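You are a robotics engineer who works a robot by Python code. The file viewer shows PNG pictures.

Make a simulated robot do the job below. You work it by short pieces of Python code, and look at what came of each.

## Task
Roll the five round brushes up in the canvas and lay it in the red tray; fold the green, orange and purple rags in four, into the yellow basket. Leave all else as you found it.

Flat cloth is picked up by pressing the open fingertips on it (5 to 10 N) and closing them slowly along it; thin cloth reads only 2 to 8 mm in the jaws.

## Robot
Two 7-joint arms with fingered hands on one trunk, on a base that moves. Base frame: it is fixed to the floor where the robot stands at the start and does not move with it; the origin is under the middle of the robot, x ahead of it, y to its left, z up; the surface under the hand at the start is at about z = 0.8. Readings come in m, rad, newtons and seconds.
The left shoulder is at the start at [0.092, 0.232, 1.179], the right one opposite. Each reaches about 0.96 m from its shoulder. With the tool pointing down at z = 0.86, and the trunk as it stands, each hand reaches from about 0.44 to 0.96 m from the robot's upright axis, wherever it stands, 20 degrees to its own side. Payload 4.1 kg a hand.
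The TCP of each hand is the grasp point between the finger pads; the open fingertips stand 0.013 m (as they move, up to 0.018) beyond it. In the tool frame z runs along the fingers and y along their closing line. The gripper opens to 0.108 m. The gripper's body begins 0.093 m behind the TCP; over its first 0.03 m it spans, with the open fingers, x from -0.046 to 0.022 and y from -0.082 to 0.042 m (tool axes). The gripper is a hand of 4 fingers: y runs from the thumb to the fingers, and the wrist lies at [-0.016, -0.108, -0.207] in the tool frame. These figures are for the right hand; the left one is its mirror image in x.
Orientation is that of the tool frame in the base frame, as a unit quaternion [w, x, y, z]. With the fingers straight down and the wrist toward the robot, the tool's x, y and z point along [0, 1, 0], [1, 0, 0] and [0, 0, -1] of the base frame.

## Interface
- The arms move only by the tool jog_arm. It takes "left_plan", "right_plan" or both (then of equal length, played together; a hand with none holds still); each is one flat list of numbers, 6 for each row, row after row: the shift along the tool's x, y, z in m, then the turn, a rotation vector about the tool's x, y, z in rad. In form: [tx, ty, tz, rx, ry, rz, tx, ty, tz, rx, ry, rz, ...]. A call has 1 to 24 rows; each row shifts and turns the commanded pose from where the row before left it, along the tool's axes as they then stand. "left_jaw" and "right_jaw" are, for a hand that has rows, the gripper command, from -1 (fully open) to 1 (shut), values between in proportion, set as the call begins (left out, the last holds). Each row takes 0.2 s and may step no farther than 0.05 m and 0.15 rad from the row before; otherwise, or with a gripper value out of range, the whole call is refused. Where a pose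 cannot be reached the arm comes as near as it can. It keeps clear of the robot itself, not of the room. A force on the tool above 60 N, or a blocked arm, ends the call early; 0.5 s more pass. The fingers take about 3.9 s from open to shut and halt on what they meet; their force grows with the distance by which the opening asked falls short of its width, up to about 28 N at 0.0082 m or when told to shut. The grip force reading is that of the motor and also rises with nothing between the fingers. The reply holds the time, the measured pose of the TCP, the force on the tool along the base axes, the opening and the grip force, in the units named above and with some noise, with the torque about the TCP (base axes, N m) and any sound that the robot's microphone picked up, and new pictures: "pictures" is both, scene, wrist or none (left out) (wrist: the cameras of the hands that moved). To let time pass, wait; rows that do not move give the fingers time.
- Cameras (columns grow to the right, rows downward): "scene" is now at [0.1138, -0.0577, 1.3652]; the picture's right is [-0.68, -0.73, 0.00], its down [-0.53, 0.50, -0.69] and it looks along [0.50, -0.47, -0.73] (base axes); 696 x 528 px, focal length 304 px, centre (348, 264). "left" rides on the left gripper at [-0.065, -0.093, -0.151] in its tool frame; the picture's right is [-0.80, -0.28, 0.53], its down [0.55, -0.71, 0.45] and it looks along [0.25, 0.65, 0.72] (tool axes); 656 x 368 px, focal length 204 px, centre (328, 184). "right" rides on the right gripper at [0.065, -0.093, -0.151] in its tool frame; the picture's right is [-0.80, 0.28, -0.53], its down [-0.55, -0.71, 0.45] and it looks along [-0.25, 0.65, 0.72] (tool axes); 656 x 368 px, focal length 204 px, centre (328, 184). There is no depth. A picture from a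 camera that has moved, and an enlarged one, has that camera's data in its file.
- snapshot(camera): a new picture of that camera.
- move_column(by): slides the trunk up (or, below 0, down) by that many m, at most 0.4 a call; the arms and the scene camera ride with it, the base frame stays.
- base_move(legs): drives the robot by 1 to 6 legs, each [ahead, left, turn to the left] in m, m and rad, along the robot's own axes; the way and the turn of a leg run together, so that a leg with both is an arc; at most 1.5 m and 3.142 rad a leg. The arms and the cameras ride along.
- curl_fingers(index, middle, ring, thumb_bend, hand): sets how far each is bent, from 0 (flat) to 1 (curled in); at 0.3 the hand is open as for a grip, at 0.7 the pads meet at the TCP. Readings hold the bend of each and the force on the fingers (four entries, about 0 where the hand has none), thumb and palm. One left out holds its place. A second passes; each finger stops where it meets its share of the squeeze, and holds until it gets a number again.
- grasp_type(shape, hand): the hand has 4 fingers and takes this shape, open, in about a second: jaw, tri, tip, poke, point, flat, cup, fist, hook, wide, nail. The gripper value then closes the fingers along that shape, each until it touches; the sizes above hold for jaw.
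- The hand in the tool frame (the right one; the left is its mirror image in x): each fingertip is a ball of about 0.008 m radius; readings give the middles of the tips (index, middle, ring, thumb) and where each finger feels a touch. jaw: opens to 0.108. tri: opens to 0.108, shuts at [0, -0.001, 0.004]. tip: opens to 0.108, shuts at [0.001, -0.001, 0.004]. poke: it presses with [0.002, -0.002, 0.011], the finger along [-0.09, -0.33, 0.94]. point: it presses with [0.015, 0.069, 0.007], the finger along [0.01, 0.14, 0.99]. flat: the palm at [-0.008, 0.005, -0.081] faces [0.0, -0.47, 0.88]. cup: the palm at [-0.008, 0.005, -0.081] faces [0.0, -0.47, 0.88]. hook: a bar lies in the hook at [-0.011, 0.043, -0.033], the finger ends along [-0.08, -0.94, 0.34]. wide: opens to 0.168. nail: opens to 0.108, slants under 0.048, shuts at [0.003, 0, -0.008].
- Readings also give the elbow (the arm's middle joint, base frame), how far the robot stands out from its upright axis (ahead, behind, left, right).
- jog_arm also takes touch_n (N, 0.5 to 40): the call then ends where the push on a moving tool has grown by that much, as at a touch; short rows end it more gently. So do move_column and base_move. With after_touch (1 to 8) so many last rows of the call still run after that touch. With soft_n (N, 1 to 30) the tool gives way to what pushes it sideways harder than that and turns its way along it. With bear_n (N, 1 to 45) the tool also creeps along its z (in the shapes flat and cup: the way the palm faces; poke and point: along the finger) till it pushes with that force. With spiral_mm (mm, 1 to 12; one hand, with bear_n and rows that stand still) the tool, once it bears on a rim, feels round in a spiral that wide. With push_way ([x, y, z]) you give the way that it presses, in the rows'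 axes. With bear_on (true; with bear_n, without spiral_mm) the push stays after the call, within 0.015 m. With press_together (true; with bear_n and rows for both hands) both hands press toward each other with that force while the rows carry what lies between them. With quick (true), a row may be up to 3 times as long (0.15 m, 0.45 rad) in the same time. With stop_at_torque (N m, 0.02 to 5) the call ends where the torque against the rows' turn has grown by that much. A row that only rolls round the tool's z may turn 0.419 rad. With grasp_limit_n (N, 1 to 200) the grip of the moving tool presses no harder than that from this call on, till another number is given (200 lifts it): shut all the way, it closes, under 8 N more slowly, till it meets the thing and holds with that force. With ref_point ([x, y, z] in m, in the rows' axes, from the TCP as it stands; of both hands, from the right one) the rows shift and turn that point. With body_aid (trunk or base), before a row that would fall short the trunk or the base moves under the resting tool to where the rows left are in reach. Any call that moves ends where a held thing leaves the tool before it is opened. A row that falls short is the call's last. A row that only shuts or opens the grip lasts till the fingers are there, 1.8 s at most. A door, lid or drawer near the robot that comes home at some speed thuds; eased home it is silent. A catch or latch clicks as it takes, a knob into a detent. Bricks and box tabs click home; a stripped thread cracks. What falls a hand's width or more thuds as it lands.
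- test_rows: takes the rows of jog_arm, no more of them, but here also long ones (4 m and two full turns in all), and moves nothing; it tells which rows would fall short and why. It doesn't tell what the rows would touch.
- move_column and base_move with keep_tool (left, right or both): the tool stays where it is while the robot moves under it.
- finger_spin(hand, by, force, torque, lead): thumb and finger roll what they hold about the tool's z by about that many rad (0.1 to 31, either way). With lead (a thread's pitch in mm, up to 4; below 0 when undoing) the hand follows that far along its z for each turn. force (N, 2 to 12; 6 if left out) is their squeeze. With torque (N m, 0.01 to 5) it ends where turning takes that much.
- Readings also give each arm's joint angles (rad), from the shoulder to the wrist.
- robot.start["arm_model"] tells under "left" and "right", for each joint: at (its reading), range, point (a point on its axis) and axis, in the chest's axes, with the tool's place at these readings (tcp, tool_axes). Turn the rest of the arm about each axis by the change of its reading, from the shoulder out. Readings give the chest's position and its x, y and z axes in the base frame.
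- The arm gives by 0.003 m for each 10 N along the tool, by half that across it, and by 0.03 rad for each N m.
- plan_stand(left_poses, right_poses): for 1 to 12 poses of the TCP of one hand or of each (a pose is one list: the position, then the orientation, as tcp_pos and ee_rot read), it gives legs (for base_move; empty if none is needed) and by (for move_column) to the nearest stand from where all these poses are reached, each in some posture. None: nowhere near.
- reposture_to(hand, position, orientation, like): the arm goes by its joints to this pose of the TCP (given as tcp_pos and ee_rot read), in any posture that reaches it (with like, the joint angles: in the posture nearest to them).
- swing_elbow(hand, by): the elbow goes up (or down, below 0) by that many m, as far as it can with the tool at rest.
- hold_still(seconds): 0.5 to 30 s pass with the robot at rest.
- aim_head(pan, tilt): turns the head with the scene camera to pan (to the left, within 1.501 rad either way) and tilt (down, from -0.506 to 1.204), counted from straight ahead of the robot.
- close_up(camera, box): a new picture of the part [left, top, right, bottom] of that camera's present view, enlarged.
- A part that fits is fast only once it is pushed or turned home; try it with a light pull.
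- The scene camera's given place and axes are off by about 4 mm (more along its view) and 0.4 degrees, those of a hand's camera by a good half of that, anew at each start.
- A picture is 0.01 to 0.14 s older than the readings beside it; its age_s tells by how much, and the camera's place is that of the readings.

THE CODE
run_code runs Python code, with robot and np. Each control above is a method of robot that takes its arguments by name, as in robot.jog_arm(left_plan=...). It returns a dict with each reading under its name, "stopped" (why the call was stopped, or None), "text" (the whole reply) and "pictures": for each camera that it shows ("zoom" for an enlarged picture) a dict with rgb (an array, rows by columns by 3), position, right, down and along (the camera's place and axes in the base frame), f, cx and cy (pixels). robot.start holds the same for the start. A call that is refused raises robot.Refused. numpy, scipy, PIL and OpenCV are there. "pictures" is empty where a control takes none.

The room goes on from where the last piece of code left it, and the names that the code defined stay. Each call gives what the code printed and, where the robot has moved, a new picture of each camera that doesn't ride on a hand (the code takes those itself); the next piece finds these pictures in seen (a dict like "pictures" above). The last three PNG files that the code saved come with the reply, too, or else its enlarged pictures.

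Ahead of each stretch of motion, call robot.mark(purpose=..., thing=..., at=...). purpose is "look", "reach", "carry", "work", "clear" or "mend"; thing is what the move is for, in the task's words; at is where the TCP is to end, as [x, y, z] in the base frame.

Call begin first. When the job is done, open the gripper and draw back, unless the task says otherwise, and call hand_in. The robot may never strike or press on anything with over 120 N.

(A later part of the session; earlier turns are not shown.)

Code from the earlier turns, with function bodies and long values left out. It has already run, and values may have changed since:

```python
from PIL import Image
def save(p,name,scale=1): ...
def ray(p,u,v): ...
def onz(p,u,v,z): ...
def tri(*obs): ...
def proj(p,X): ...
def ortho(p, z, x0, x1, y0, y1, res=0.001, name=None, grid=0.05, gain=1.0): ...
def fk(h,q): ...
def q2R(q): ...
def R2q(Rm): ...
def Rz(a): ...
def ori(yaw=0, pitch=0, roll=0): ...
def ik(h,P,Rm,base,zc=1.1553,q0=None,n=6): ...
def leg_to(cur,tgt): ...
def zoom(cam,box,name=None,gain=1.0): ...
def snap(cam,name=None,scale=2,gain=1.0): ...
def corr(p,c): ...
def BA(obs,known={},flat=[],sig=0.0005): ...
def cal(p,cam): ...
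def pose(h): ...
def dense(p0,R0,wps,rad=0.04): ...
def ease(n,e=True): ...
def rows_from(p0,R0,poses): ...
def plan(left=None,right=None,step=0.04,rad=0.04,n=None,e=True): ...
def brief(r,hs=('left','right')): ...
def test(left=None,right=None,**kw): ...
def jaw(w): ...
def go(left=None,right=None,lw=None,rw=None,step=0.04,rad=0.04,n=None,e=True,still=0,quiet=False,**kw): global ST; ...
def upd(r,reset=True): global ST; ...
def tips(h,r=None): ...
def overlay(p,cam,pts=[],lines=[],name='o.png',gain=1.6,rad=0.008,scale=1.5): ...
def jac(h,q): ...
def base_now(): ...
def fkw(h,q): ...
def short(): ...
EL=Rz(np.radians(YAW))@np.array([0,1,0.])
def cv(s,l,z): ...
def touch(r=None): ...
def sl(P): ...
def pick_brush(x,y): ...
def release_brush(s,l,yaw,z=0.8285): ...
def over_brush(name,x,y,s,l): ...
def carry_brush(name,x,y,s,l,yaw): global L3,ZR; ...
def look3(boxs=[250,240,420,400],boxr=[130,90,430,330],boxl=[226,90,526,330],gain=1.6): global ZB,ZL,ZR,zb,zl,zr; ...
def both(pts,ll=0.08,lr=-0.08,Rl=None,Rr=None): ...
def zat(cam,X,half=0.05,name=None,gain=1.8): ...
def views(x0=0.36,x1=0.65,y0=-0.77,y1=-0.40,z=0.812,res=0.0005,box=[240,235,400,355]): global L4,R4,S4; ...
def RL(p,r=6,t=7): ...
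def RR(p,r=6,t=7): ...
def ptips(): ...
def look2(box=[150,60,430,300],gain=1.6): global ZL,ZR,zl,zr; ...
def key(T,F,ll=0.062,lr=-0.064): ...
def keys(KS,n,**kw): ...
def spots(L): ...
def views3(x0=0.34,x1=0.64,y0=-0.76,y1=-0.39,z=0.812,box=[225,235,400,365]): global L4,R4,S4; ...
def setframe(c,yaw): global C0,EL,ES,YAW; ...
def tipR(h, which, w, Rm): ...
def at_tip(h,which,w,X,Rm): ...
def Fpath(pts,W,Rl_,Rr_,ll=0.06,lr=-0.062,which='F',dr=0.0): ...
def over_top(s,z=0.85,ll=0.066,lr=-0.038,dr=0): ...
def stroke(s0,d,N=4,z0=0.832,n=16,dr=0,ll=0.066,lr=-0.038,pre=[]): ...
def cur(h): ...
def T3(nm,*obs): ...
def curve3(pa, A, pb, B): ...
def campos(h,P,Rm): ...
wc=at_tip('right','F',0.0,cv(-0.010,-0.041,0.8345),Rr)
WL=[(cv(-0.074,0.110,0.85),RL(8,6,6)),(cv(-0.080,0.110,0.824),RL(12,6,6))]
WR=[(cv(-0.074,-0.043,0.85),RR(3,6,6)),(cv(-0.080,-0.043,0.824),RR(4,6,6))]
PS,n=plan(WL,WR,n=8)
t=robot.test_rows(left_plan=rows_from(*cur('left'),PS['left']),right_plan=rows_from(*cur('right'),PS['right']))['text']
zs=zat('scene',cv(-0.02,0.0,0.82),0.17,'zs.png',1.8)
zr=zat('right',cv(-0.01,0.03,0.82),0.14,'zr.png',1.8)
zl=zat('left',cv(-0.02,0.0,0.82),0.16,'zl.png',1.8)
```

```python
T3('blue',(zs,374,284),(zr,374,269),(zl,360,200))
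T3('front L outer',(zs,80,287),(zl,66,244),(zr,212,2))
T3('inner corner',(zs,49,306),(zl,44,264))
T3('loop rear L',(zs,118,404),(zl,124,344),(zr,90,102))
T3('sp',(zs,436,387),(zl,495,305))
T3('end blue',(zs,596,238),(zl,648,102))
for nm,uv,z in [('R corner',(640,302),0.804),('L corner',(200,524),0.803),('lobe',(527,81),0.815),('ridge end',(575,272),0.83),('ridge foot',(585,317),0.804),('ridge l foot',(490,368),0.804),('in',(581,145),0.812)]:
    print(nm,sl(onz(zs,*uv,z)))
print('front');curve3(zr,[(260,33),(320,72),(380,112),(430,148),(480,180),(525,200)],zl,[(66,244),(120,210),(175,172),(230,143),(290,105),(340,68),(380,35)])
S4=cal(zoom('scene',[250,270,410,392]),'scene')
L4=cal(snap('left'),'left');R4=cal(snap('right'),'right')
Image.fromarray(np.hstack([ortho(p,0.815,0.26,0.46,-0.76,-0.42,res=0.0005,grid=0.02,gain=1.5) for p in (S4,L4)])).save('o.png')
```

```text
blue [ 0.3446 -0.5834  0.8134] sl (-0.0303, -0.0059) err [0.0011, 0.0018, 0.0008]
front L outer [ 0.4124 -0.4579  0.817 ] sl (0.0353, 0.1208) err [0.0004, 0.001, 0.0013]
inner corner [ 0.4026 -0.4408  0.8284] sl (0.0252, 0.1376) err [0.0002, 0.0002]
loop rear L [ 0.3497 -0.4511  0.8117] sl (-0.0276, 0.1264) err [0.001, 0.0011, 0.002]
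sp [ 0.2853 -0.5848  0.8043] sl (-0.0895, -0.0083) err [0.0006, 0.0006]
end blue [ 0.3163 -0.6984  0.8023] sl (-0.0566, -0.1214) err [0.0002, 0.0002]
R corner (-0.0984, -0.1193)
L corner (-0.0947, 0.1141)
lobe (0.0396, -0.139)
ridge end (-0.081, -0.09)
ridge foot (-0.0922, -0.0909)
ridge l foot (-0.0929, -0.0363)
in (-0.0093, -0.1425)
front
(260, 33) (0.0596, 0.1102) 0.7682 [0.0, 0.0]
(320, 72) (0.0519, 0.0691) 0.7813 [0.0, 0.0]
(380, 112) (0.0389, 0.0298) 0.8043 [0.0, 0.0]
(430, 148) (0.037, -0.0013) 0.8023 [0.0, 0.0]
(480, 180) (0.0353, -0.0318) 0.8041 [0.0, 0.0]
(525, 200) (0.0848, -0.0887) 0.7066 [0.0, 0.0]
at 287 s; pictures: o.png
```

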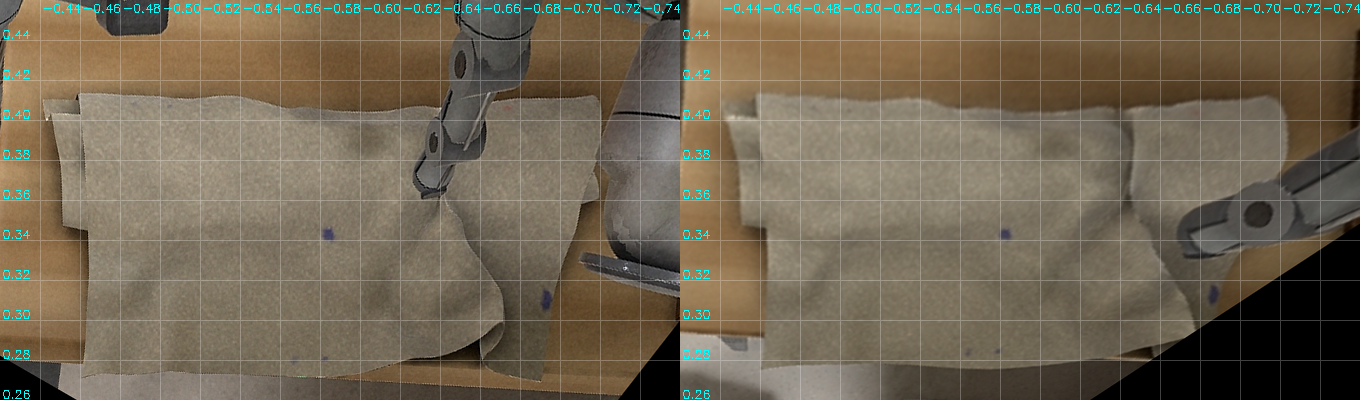

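```python
Rr=RR(3,3,20)
w=[at_tip('right','T',0.1,cv(-0.062,-0.106,0.86),Rr),at_tip('right','T',0.1,cv(-0.062,-0.108,0.8102),Rr)]
w3=at_tip('right','T',0.1,cv(-0.066,-0.147,0.8102),Rr)
for ww in (w[1],w3):
    print([ (sl(ww[0]+tipR('right',k,0.1,Rr)),round((ww[0]+tipR('right',k,0.1,Rr))[2],4)) for k in 'TFI'])
PS,n=plan(None,w+[w3])
t=robot.test_rows(right_plan=rows_from(*cur('right'),PS['right']))['text'];print(t)
if t.startswith('every'):
    robot.mark(purpose='reach',thing='the canvas (wrinkle)',at=[float(v) for v in w[1][0]])
    go(right=w,rw=0.1,n=11,rad=0.025)
    ptips()
    zl=zat('left',cv(-0.04,-0.09,0.82),0.1,'zl.png',1.8)
```

```text
[((-0.062, -0.108), np.float64(0.8102)), ((0.0482, -0.0718), np.float64(0.8148)), ((0.0418, -0.0545), np.float64(0.8154))]
[((-0.066, -0.147), np.float64(0.8102)), ((0.0442, -0.1108), np.float64(0.8148)), ((0.0378, -0.0935), np.float64(0.8154))]
every row is in reach
right fingertips at the last pose, as now bent (base frame): [[0.404, -0.676, 0.815], [0.41, -0.694, 0.815], [0.416, -0.71, 0.818], [0.314, -0.723, 0.811]]
right p [0.3641, -0.6614, 0.8163] F [0.2, 0.8, -0.8] w 0.1012 g 0.0 ff [0.0, 0.0, 0.1, 0.1, 0.1, 0.0] q [ 0.77  1.07 -1.4   2.1   0.33 -0.74  1.07] el [0.024, -0.949, 1.115]
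  > right joints allow a turn about the tool's z of: [2.094, -0.873]
left [(0.0373, 0.1472, 0.9064), (0.0379, 0.1652, 0.9044), (0.0403, 0.1833, 0.9057), (-0.0371, 0.167, 0.9057)]
right [(0.0404, -0.0556, 0.8153), (0.0496, -0.0734, 0.8144), (0.054, -0.0889, 0.8176), (-0.0607, -0.1087, 0.8098)]
at 290 s; pictures: scene, zl.png
```

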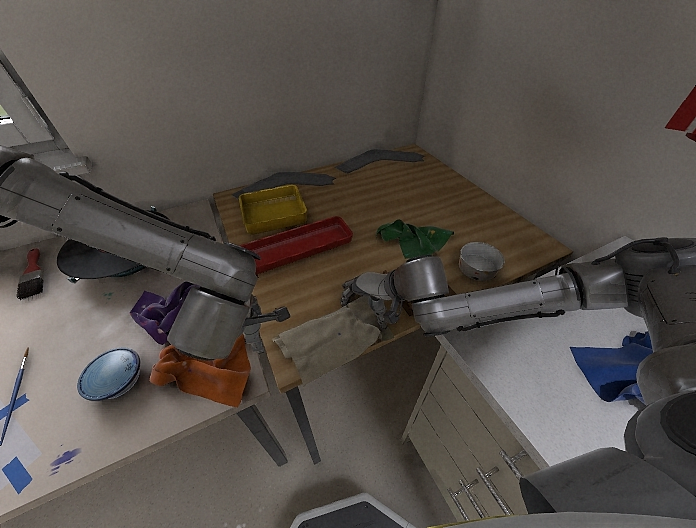

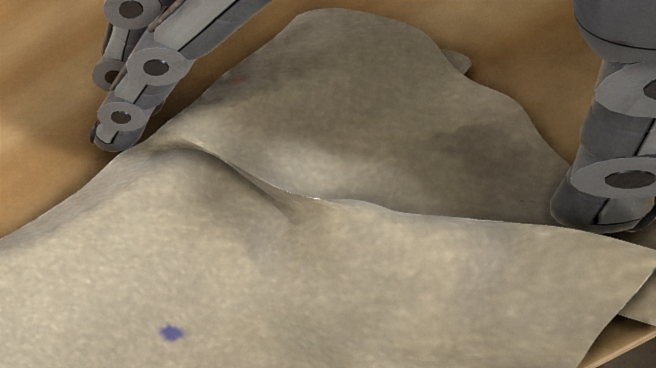

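```python
R2=RR(3,3,14)
w3=at_tip('right','T',0.1,cv(-0.063,-0.112,0.8094),Rr);w4=at_tip('right','T',0.1,cv(-0.062,-0.147,0.8094),R2)
robot.mark(purpose='work',thing='the canvas (smooth the wrinkle)',at=[float(v) for v in w4[0]])
go(right=[w3,w4],n=6,rad=0.003)
zl=zat('left',cv(-0.04,-0.07,0.82),0.13,'zl.png',1.8);zs=zat('scene',cv(-0.02,0.0,0.82),0.17,'zs.png',1.8)
```

```text
right p [0.3657, -0.7055, 0.8158] F [-0.2, 0.2, -0.2] w 0.1012 g 0.0 ff [0.0, 0.0, 0.0, 0.1, 0.0, 0.0] q [ 0.74  1.13 -1.38  2.08  0.31 -0.7   1.14] el [0.003, -0.96, 1.125]
  > right joints allow a turn about the tool's z of: [2.094, -5.76]
at 292 s; pictures: scene, zl.png, zs.png
```

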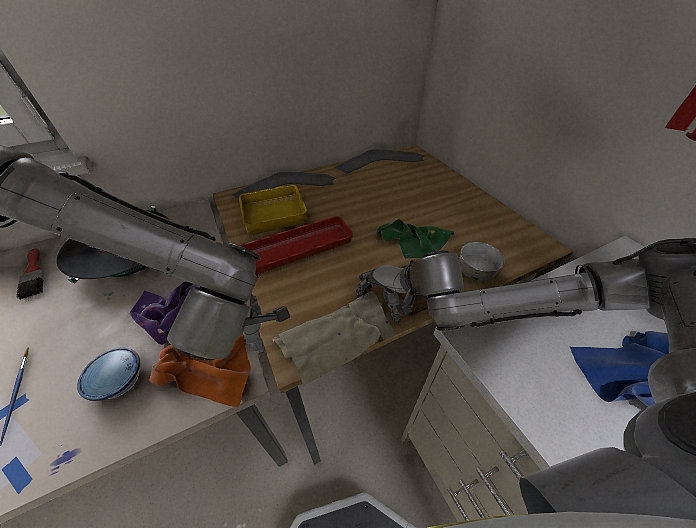

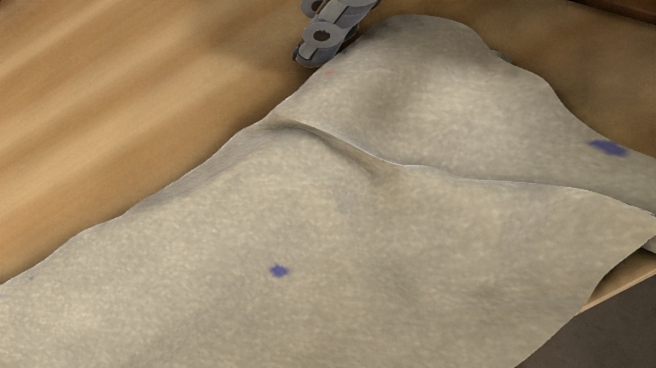

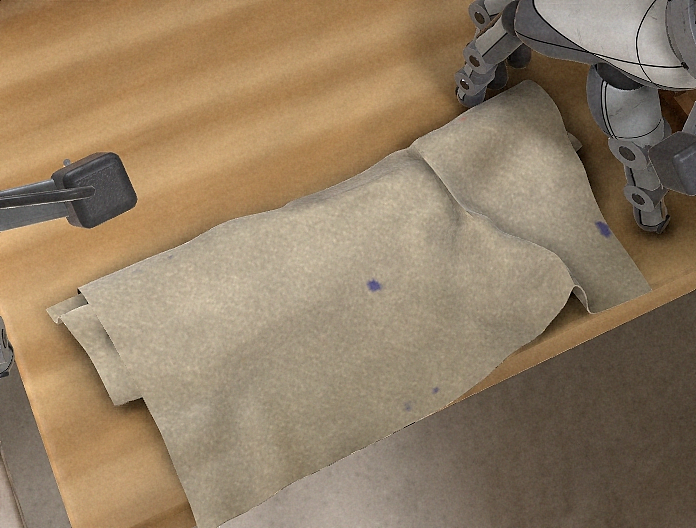

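```python
R2=RR(4,3,14)
w=[at_tip('right','T',0.1,cv(-0.061,-0.135,0.824),R2),at_tip('right','T',0.1,cv(-0.060,-0.113,0.822),R2),at_tip('right','T',0.1,cv(-0.060,-0.113,0.809),R2)]
robot.mark(purpose='mend',thing='the canvas (smooth the wrinkle)',at=[float(v) for v in w4[0]])
go(right=w,n=6,rad=0.01,quiet=True)
go(right=[cur('right')],n=3,bear_n=5)
ptips()
p,Rm=cur('right')
go(right=[(p-EL*0.036,Rm)],n=6,bear_n=5)
ptips()
zs=zat('scene',cv(-0.02,0.0,0.82),0.17,'zs.png',1.8)
```

```text
right p [0.3683, -0.6708, 0.8145] F [0.1, -0.9, 6.3] w 0.0992 g 0.1 ff [0.0, 0.0, 0.1, 0.0, 0.0, 0.0] q [ 0.73  1.06 -1.37  2.09  0.29 -0.79  1.16] el [0.019, -0.947, 1.105]
  > right joints allow a turn about the tool's z of: [1.92, -5.76]
left [(0.0371, 0.1476, 0.9064), (0.0377, 0.1657, 0.9043), (0.0401, 0.1838, 0.9056), (-0.0373, 0.1675, 0.9057)]
right [(0.0473, -0.0699, 0.8139), (0.0546, -0.0885, 0.813), (0.0576, -0.1044, 0.8162), (-0.0592, -0.1146, 0.809)]
right p [0.3678, -0.7052, 0.8146] F [0.0, 3.3, 6.5] w 0.099 g 0.2 ff [0.1, 0.0, 0.0, 0.0, 0.1, 0.0] q [ 0.73  1.12 -1.36  2.07  0.33 -0.7   1.12] el [0.004, -0.958, 1.121]
  > right joints allow a turn about the tool's z of: [1.571, -5.76]
left [(0.037, 0.1477, 0.9067), (0.0376, 0.1658, 0.9046), (0.04, 0.1839, 0.9059), (-0.0374, 0.1676, 0.906)]
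right [(0.0475, -0.1045, 0.8141), (0.0548, -0.1231, 0.8131), (0.0576, -0.1391, 0.8162), (-0.0583, -0.1482, 0.8079)]
at 296 s; pictures: scene, zs.png
```

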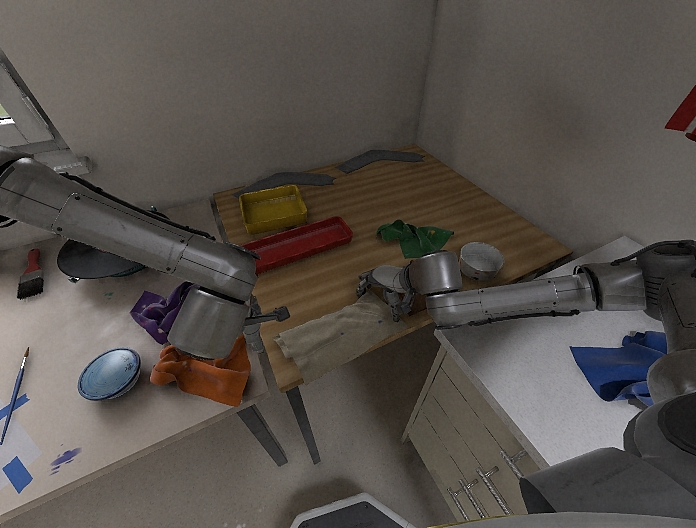

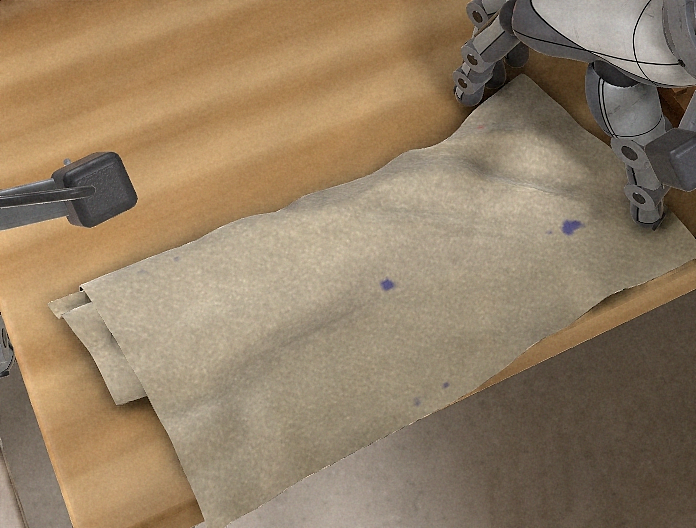

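```python
Rg=RR(-2,4,0)
Pg=cv(0.003,0.020,0.8148)
print([ (sl(Pg+tipR('right',k,0.082,Rg)),round((Pg+tipR('right',k,0.082,Rg))[2],4)) for k in 'TFI'])
p,Rm=cur('right')
W=[(p+[0,0,0.04],Rm),(cv(0.003,0.020,0.855),Rg),(Pg,Rg)]
WL=[(cv(0.0,0.21,0.92),RL(0,6,6))]
print(np.linalg.norm(campos('right',*W[1])-campos('left',*WL[0])))
robot.mark(purpose='reach',thing='the canvas roll',at=[float(v) for v in Pg])
go(right=W,left=WL,rw=0.082,n=13,rad=0.03)
ptips()
zl=zat('left',cv(0.0,0.04,0.82),0.11,'zl.png',1.8)
zt=zat('scene',[0.69,-0.635,0.82],0.24,'zt.png',1.8)
```

```text
[((-0.0461, 0.0155), np.float64(0.8132)), ((0.0518, 0.0108), np.float64(0.8084)), ((0.0519, 0.0293), np.float64(0.8097))]
0.11660299864058994
left p [0.3786, -0.3686, 0.9187] F [1.0, -0.5, 0.4] w 0.0574 g 0.0 ff [0.0, 0.0, 0.0, 0.1, 0.1, 0.1] q [ 1.76  0.81 -1.98  2.28 -2.41  1.19 -0.83] el [0.397, -0.115, 1.359]
right p [0.3787, -0.5591, 0.8148] F [-0.7, 1.5, 5.4] w 0.0838 g 0.0 ff [0.1, 5.9, 0.0, 0.0, 0.0, 0.1] q [ 0.79  0.76 -1.39  2.11  0.27 -1.24  1.44] el [0.094, -0.877, 1.048]
  > left joints allow a turn about the tool's z of: [2.618, -5.061]
  > right joints allow a turn about the tool's z of: [1.571, -1.396]
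left [(0.0371, 0.1973, 0.9155), (0.0376, 0.2154, 0.9135), (0.0398, 0.2335, 0.9148), (-0.0374, 0.2165, 0.915)]
right [(0.0531, 0.0287, 0.8108), (0.0507, 0.0096, 0.8093), (0.0519, -0.0073, 0.8121), (-0.0437, 0.0134, 0.8113)]
at 300 s; pictures: scene, zl.png, zt.png
```

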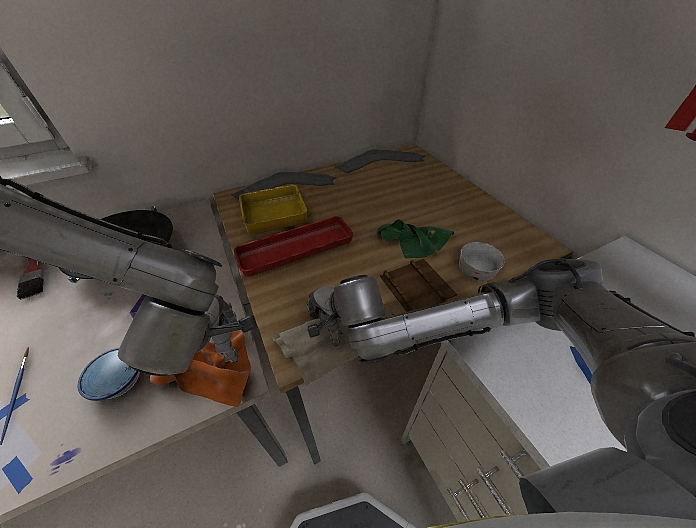

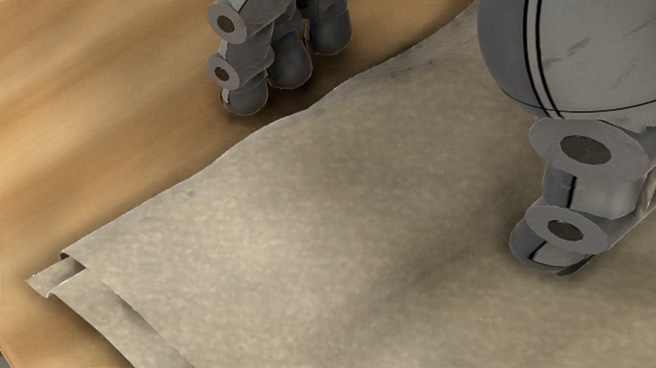

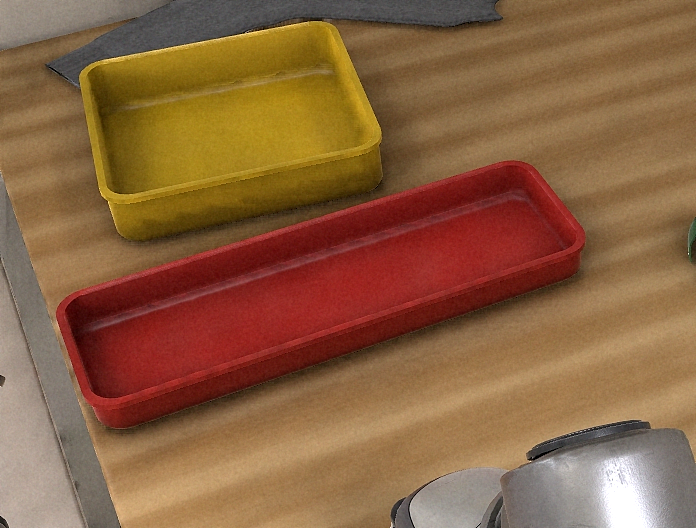

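```python
zl=zat('left',[0.69,-0.635,0.82],0.26,'zl.png',1.8)
zr=zat('right',[0.69,-0.635,0.82],0.26,'zr.png',1.8)
```

```text
at 300 s; pictures: zl.png, zr.png
```

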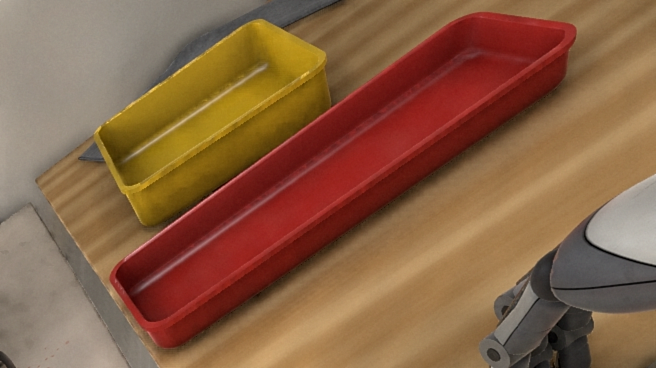

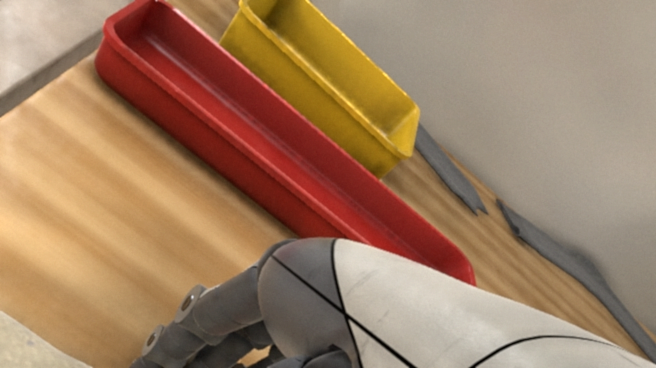

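```python
print('tray near rim');curve3(zt,[(200,375),(300,341),(400,308),(500,275)],zl,[(165,325),(250,261),(350,187),(450,113),(540,58),(570,38)])
print('tray far rim');curve3(zt,[(150,266),(250,234),(350,203),(450,173)],zl,[(120,261),(200,203),(300,132),(400,60),(465,15)])
for z in (0.835,0.84,0.845):
    Image.fromarray(np.hstack([ortho(p,z,0.60,1.0,-0.86,-0.42,res=0.0007,grid=0.02,gain=1.6) for p in (zt,zl)])).save('o%d.png'%int(z*1000))
print('basket near rim');curve3(zt,[(160,193),(250,174),(340,154)],zl,[(135,187),(200,143),(260,104),(322,65)])
print('basket far rim');curve3(zt,[(150,52),(230,38),(300,25)],zl,[(100,128),(160,87),(210,52),(255,21)])
```

```text
tray near rim
(200, 375) (0.2487, 0.0754) 0.8363 [0.0002, 0.0002]
(300, 341) (0.2404, 0.0112) 0.8425 [0.0001, 0.0001]
(400, 308) (0.229, -0.0537) 0.8509 [0.0, 0.0]
(500, 275) (0.2306, -0.1262) 0.8463 [0.0, 0.0]
tray far rim
(150, 266) (0.3713, 0.0713) 0.8302 [0.0, 0.0]
(250, 234) (0.375, -0.0011) 0.8262 [0.0001, 0.0001]
(350, 203) (0.3779, -0.0777) 0.8222 [0.0001, 0.0001]
(450, 173) (0.3757, -0.1572) 0.8213 [0.0001, 0.0001]
basket near rim
(160, 193) (0.4136, 0.0456) 0.854 [0.0003, 0.0003]
(250, 174) (0.4057, -0.0166) 0.8527 [0.0002, 0.0002]
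(340, 154) (0.4026, -0.0833) 0.8481 [0.0002, 0.0002]
basket far rim
(150, 52) (0.6066, -0.0031) 0.8443 [0.0003, 0.0003]
(230, 38) (0.5946, -0.0662) 0.8444 [0.0001, 0.0001]
(300, 25) (0.5871, -0.1234) 0.8434 [0.0001, 0.0001]
at 300 s; pictures: o835.png, o840.png, o845.png
```

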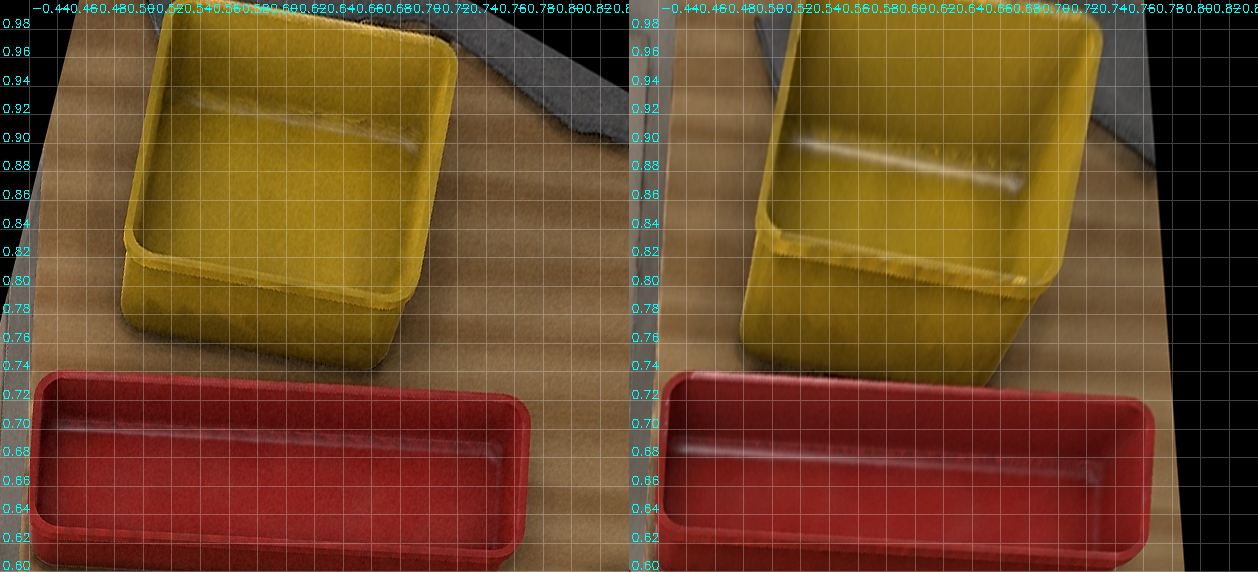

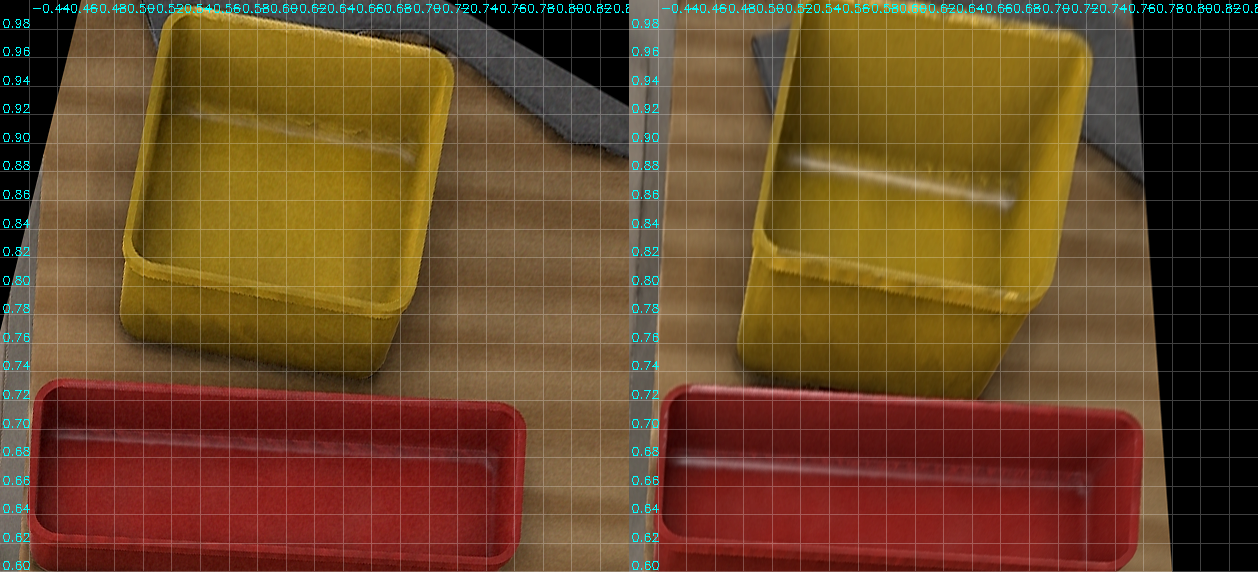

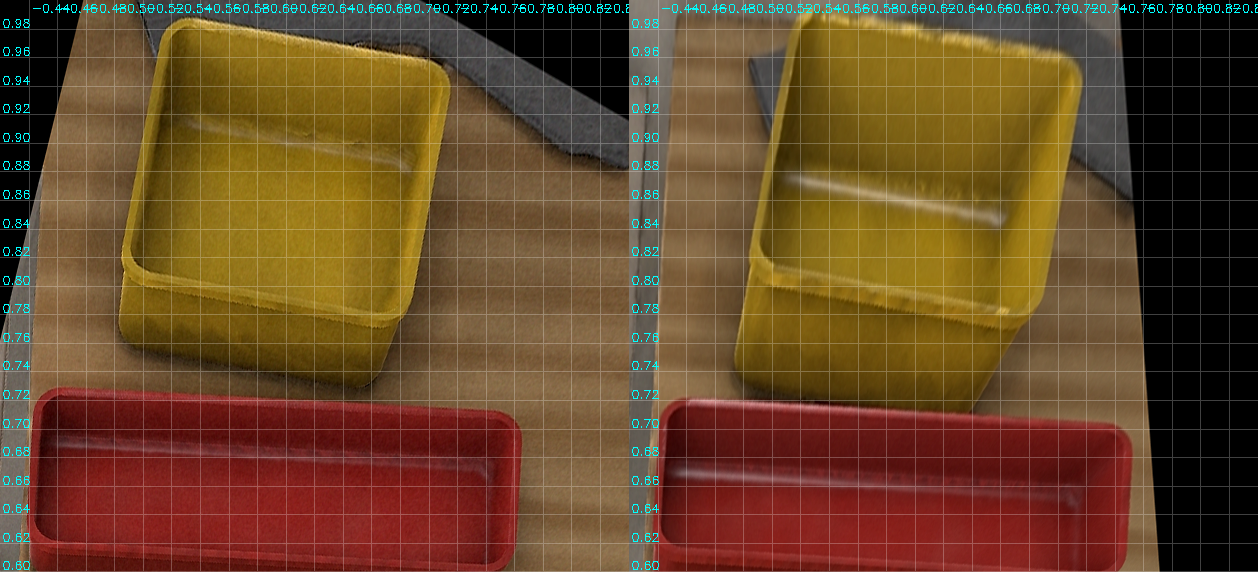

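```python
Rg=RR(-3.5,4,0)
robot.mark(purpose='work',thing='the canvas roll (grip)',at=[float(v) for v in cv(0.004,0.02,0.8165)])
go(right=[(cv(0.004,0.02,0.8168),Rg)],rw=0.06,n=5,grasp_limit_n=6,quiet=True)
ptips()
zl0=zat('left',cv(0.0,0.05,0.82),0.11,'zl0.png',1.8)
go(right=[(cv(0.004,0.02,0.8165),Rg)],rw=0.0,n=10,grasp_limit_n=6)
ptips()
zl=zat('left',cv(0.0,0.05,0.82),0.11,'zl.png',1.8)
```

```text
left [(0.0373, 0.1973, 0.9156), (0.0378, 0.2154, 0.9136), (0.04, 0.2335, 0.9149), (-0.0372, 0.2165, 0.9151)]
right [(0.0346, 0.0279, 0.8106), (0.039, 0.0085, 0.8088), (0.0345, -0.008, 0.8116), (-0.0288, 0.0156, 0.8148)]
right p [0.3793, -0.5595, 0.8156] F [0.6, 0.4, 4.2] w 0.045 g 5.3 ff [0.2, 0.8, 0.3, 0.0, 0.1, 0.0] q [ 0.81  0.76 -1.38  2.1   0.33 -1.24  1.43] el [0.099, -0.877, 1.052]
  > right joints allow a turn about the tool's z of: [1.571, -1.047]
left [(0.0373, 0.1973, 0.9155), (0.0378, 0.2154, 0.9135), (0.04, 0.2335, 0.9148), (-0.0372, 0.2165, 0.915)]
right [(0.0324, 0.0273, 0.8107), (0.033, 0.0089, 0.8102), (0.0307, -0.009, 0.8119), (-0.0286, 0.0158, 0.8143)]
at 304 s; pictures: scene, zl0.png, zl.png
```

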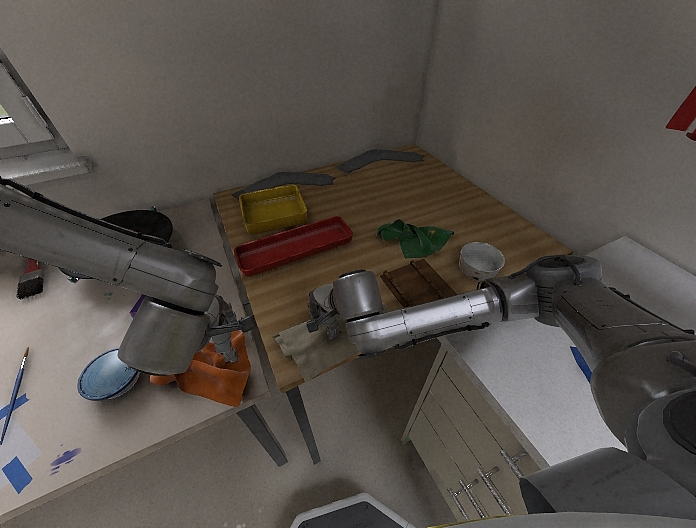

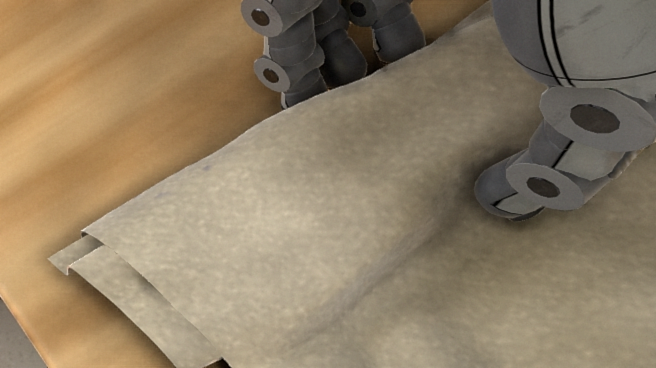

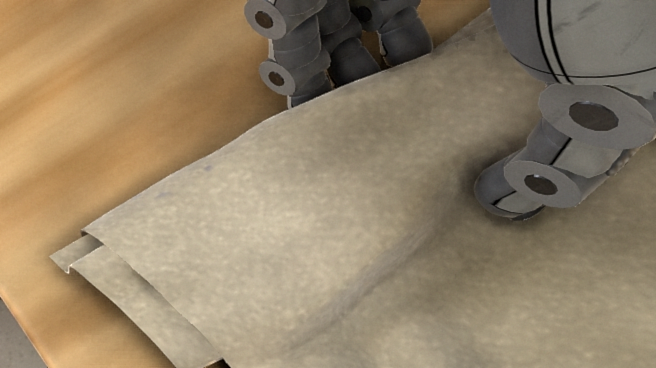

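```python
robot.mark(purpose='carry',thing='the canvas roll',at=[float(v) for v in cv(0.004,0.02,0.84)])
go(right=[(cv(0.004,0.02,0.8175),Rg)],rw=0.0,n=2,still=3,grasp_limit_n=8)
ptips()
zl0=zat('left',cv(0.0,0.05,0.82),0.11,'zl0.png',1.8)
```

```text
right p [0.3793, -0.5595, 0.8156] F [0.7, 0.7, 4.4] w 0.045 g 5.5 ff [0.2, 0.8, 0.3, 0.0, 0.1, 0.1] q [ 0.81  0.76 -1.38  2.1   0.33 -1.24  1.43] el [0.099, -0.877, 1.052]
  > right joints allow a turn about the tool's z of: [1.571, -1.047]
left [(0.0373, 0.1973, 0.9155), (0.0378, 0.2154, 0.9135), (0.04, 0.2335, 0.9148), (-0.0372, 0.2165, 0.915)]
right [(0.0324, 0.0273, 0.8107), (0.033, 0.0089, 0.8102), (0.0307, -0.009, 0.8119), (-0.0286, 0.0158, 0.8143)]
at 306 s; pictures: scene, zl0.png
```

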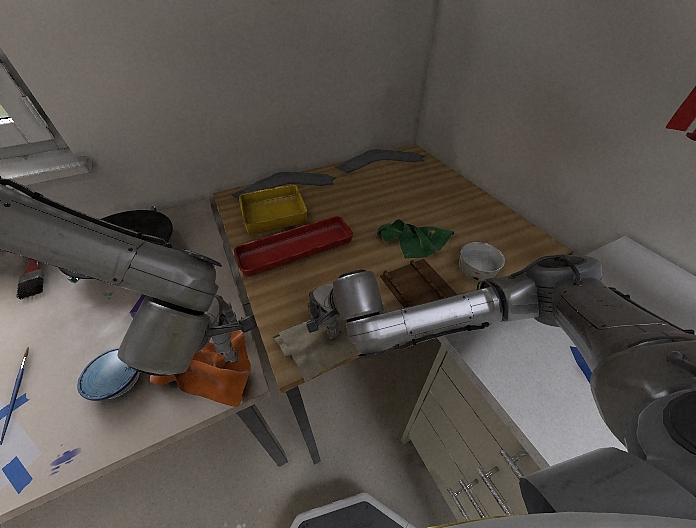

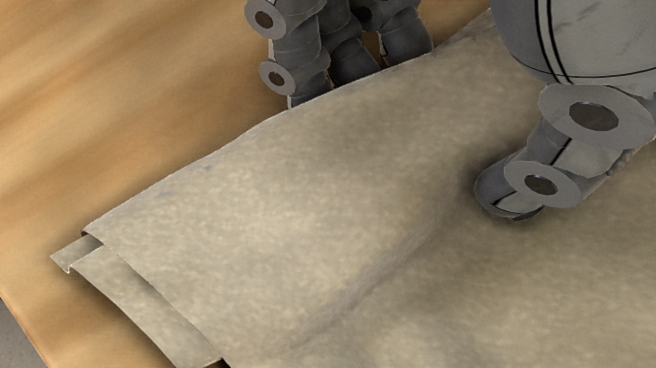

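```python
p,Rm=cur('right')
go(right=[(p+[0.004,0,0.025],Rm)],n=6)
ptips()
zl=zat('left',cv(0.0,0.05,0.83),0.13,'zl.png',1.8)
zs=zat('scene',cv(-0.02,0.0,0.82),0.17,'zs.png',1.8)
```

```text
right p [0.3823, -0.56, 0.8396] F [-1.5, -1.2, -0.8] w 0.0117 g 0.0 ff [0.0, 0.0, 0.0, 0.1, 0.0, 0.0] q [ 0.85  0.77 -1.37  2.14  0.38 -1.27  1.43] el [0.107, -0.881, 1.068]
STOPPED: stopped in row 6 (right hand): the held thing left the tool; the commanded pose is now the measured one
  > right joints allow a turn about the tool's z of: [1.571, -1.047]
  > stopped in row 6 (right hand): the held thing left the tool; the commanded pose is now the measured one
left [(0.0376, 0.1972, 0.9158), (0.0381, 0.2153, 0.9138), (0.0403, 0.2334, 0.9151), (-0.0369, 0.2164, 0.9153)]
right [(0.0184, 0.027, 0.8359), (0.0193, 0.0083, 0.8338), (0.0172, -0.0087, 0.8371), (-0.0036, 0.0192, 0.8388)]
at 311 s; pictures: scene, zl.png, zs.png
```

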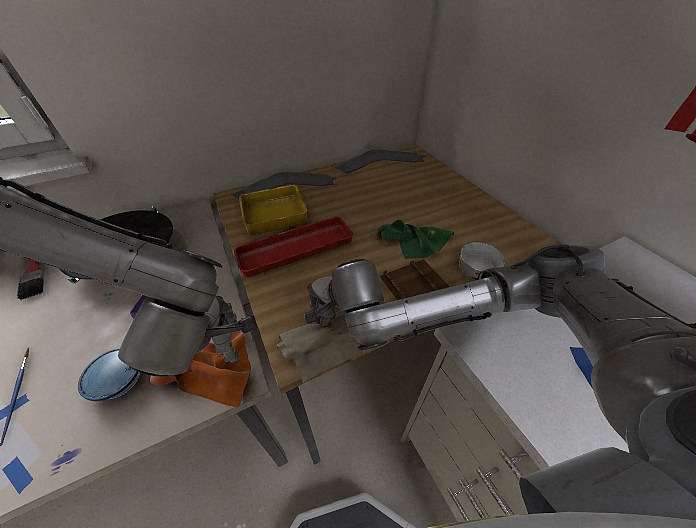

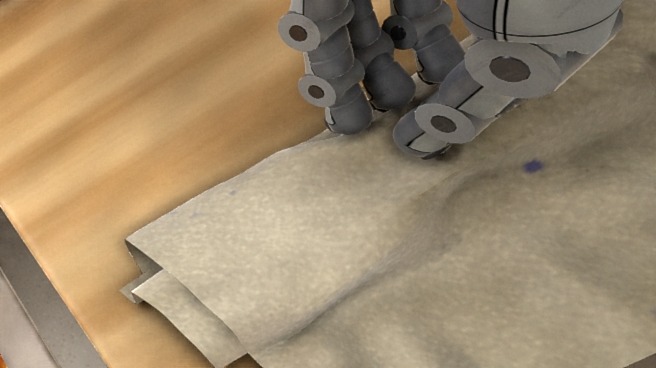

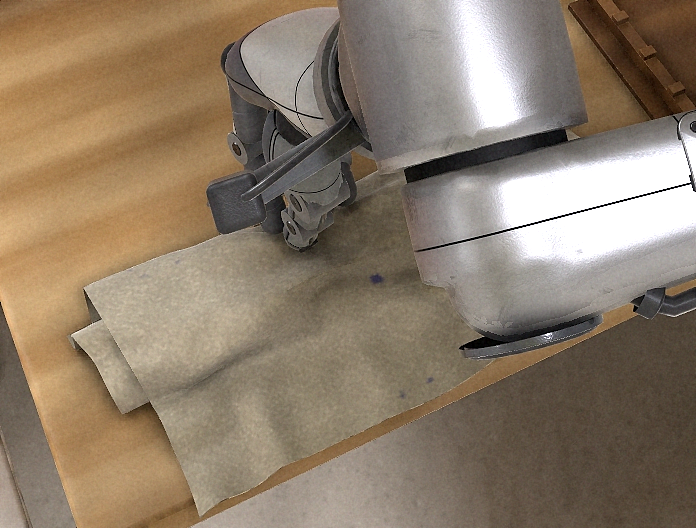

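```python
robot.mark(purpose='mend',thing='the canvas roll (grip again)',at=[float(v) for v in cv(0.005,0.02,0.846)])
go(right=[(cv(0.006,0.02,0.848),RR(0,4,0))],rw=0.07,n=9,grasp_limit_n=20)
ptips()
zl=zat('left',cv(0.0,0.06,0.82),0.11,'zl.png',1.8)
zr=zat('right',cv(0.0,0.08,0.82),0.10,'zr.png',1.8)
zs=zat('scene',cv(-0.0,0.07,0.82),0.10,'zs.png',1.8)
```

```text
right p [0.3809, -0.5581, 0.848] F [-0.5, -1.7, -0.5] w 0.0729 g 0.1 ff [0.1, 0.1, 0.0, 0.1, 0.0, 0.0] q [ 0.83  0.77 -1.37  2.17  0.31 -1.29  1.45] el [0.103, -0.881, 1.064]
  > right joints allow a turn about the tool's z of: [1.571, -5.061]
left [(0.0375, 0.1973, 0.9157), (0.038, 0.2154, 0.9137), (0.0402, 0.2335, 0.915), (-0.037, 0.2165, 0.9152)]
right [(0.0475, 0.0293, 0.8429), (0.0475, 0.0096, 0.8426), (0.0485, -0.0064, 0.8465), (-0.0379, 0.015, 0.8447)]
at 313 s; pictures: scene, zl.png, zr.png, zs.png
```

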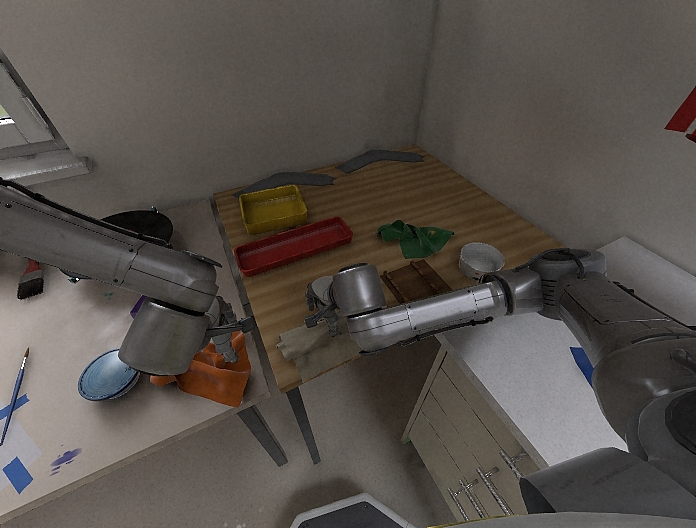

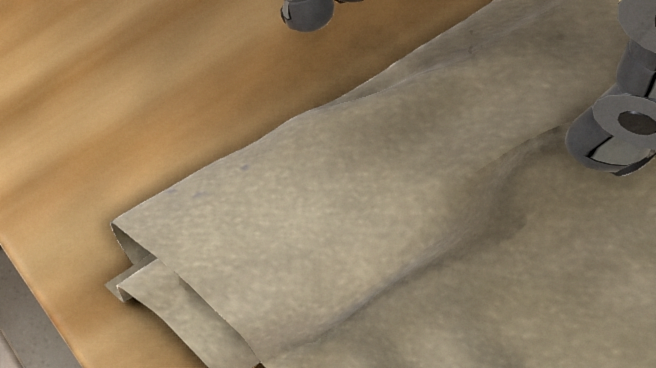

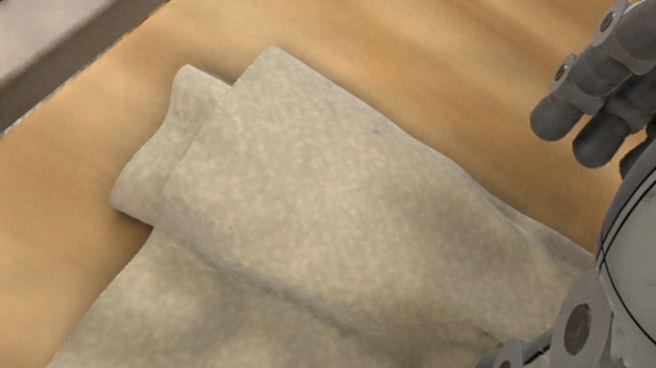

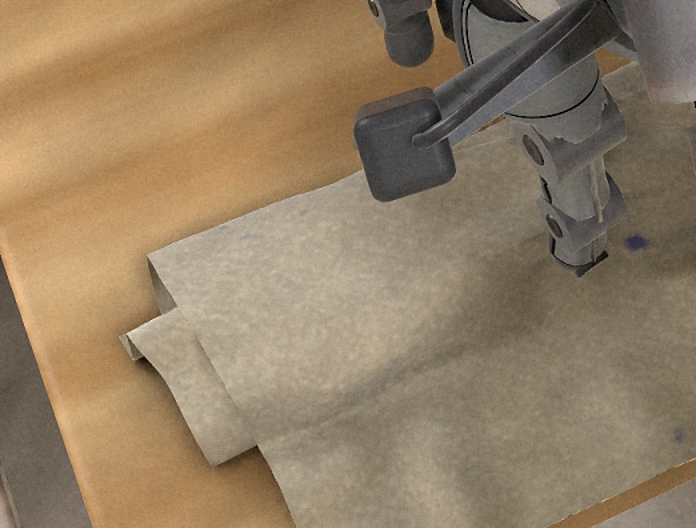

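```python
T3('front L',(zs,148,255),(zl,111,224),(zr,275,46))
T3('rear loop',(zs,213,466),(zr,110,203))
T3('inner',(zs,120,337),(zl,105,285))
T3('inner top',(zs,128,335),(zl,120,286),(zr,186,65))
T3('speck',(zs,303,211),(zl,243,165),(zr,377,130))
print('front',[sl(onz(zl,u,v,0.812)) for u,v in [(290,120),(340,97),(400,60),(450,28)]])
print('front',[sl(onz(zr,u,v,0.812)) for u,v in [(450,160),(500,200),(550,228),(590,255)]])
print('rear foot',[sl(onz(zl,u,v,0.808)) for u,v in [(330,320),(400,278),(480,240),(520,190),(550,135)]])
print('rear foot',[sl(onz(zr,u,v,0.808)) for u,v in [(240,282),(340,328),(440,345),(495,342)]])
print('blue',sl(onz(zs,637,242,0.808)))
```

```text
front L [ 0.413  -0.4587  0.8149] sl (0.0359, 0.12) err [0.0009, 0.0012, 0.0009]
rear loop [ 0.347  -0.451   0.8072] sl (-0.0303, 0.1264) err [0.0012, 0.0012]
inner [ 0.3989 -0.4431  0.8026] sl (0.0215, 0.1353) err [0.0005, 0.0005]
inner top [ 0.3878 -0.4443  0.8211] sl (0.0104, 0.1339) err [0.0006, 0.0007, 0.0008]
speck [ 0.3958 -0.5022  0.8285] sl (0.0194, 0.0762) err [0.001, 0.0003, 0.0007]
front [(0.032, 0.0463), (0.0289, 0.0285), (0.0282, 0.0048), (0.0281, -0.015)]
front [(0.0343, 0.0496), (0.0302, 0.0268), (0.0304, 0.0051), (0.0289, -0.0135)]
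rear foot [(-0.0317, 0.0884), (-0.032, 0.0635), (-0.0347, 0.0384), (-0.0284, 0.018), (-0.0193, -0.0025)]
rear foot [(-0.0329, 0.0866), (-0.0321, 0.0556), (-0.0236, 0.0256), (-0.0149, 0.0089)]
blue (-0.0262, -0.0105)
at 313 s; pictures: none, as the robot has not moved
```

```python
Rg=RR(1,4,0)
robot.mark(purpose='mend',thing='the canvas roll (grip again)',at=[float(v) for v in cv(0.003,0.02,0.8145)])
go(right=[(cv(0.003,0.02,0.8155),Rg)],rw=0.064,n=5,quiet=True)
go(right=[cur('right')],n=2,bear_n=4)
ptips()
go(right=[cur('right')],rw=0.0,n=10,bear_n=4,grasp_limit_n=16)
ptips()
zl=zat('left',cv(0.0,0.05,0.82),0.11,'zl.png',1.8)
zs=zat('scene',cv(-0.02,0.0,0.82),0.17,'zs.png',1.8)
```

```text
right p [0.3788, -0.5581, 0.8138] F [-1.4, -0.3, 3.6] w 0.0638 g 0.0 ff [0.1, 0.0, 0.1, 0.1, 0.1, 0.0] q [ 0.76  0.75 -1.39  2.1   0.2  -1.23  1.45] el [0.087, -0.876, 1.041]
  > right joints allow a turn about the tool's z of: [1.047, -5.061]
left [(0.0373, 0.1973, 0.9159), (0.0378, 0.2154, 0.9139), (0.04, 0.2335, 0.9152), (-0.0372, 0.2165, 0.9154)]
right [(0.0437, 0.029, 0.811), (0.043, 0.0103, 0.81), (0.0452, -0.0065, 0.8129), (-0.0365, 0.0159, 0.8095)]
right p [0.3792, -0.5578, 0.8194] F [-1.7, -0.8, 4.6] w 0.0357 g 5.4 ff [0.7, 0.5, 0.0, 0.0, 0.1, 0.0] q [ 0.77  0.75 -1.38  2.12  0.21 -1.24  1.45] el [0.088, -0.876, 1.043]
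  > right joints allow a turn about the tool's z of: [1.571, -5.061]
left [(0.0374, 0.1974, 0.9158), (0.0379, 0.2155, 0.9138), (0.0401, 0.2336, 0.9151), (-0.0371, 0.2166, 0.9153)]
right [(0.0219, 0.0292, 0.8165), (0.0216, 0.0115, 0.8137), (0.0207, -0.0064, 0.817), (-0.0374, 0.0163, 0.815)]
at 320 s; pictures: scene, zl.png, zs.png
```

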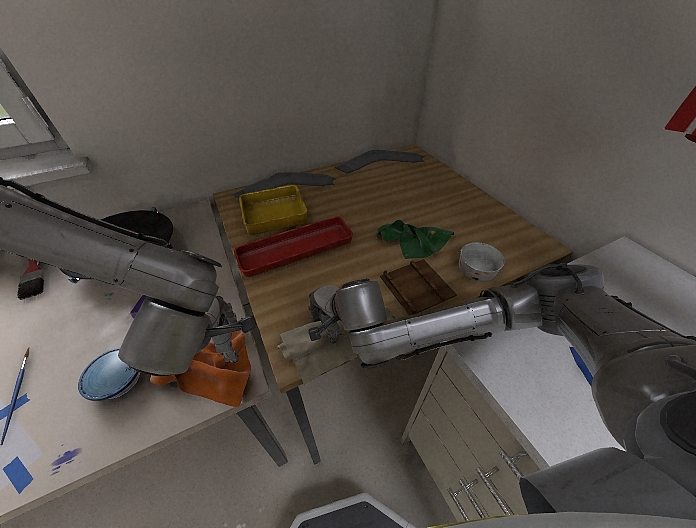

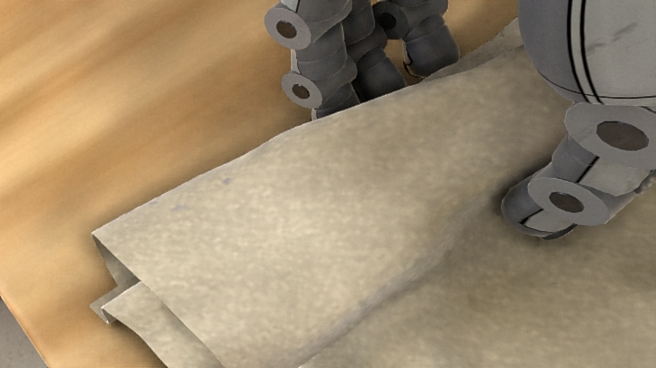

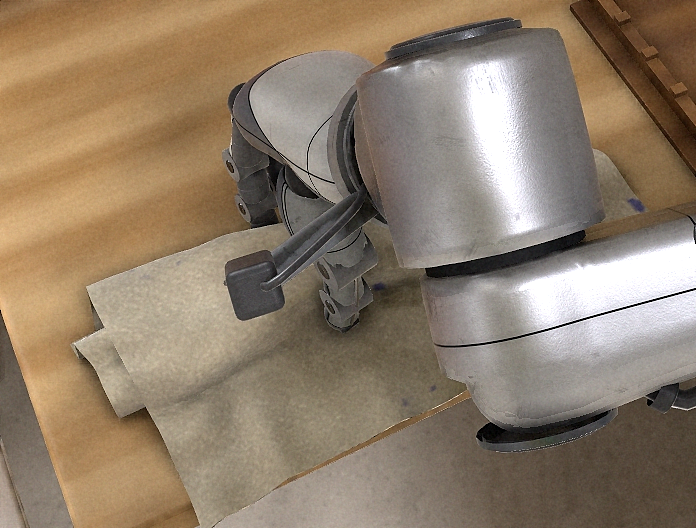

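```python
Rg=RR(1,4,0)
go(right=[(cv(-0.005,0.02,0.8192),Rg)],rw=0.052,n=4,quiet=True)
ptips()
go(right=[(cv(-0.005,0.02,0.8128),Rg)],n=3,still=1)
ptips()
```

```text
left [(0.0376, 0.1972, 0.9159), (0.0381, 0.2153, 0.9139), (0.0403, 0.2334, 0.9152), (-0.0369, 0.2164, 0.9154)]
right [(0.0289, 0.0287, 0.8137), (0.0295, 0.0103, 0.8128), (0.0291, -0.0078, 0.8154), (-0.0397, 0.0175, 0.8127)]
right p [0.3702, -0.5581, 0.8137] F [-0.6, -0.4, 2.3] w 0.0526 g 0.1 ff [0.1, 1.1, 0.0, 0.0, 0.0, 0.1] q [ 0.75  0.76 -1.39  2.12  0.2  -1.25  1.45] el [0.084, -0.877, 1.039]
  > right joints allow a turn about the tool's z of: [1.571, -5.061]
left [(0.0373, 0.1973, 0.916), (0.0378, 0.2154, 0.914), (0.04, 0.2335, 0.9153), (-0.0372, 0.2165, 0.9155)]
right [(0.0288, 0.0284, 0.8101), (0.0293, 0.01, 0.8092), (0.029, -0.008, 0.8119), (-0.0398, 0.0173, 0.8099)]
at 322 s; pictures: scene
```

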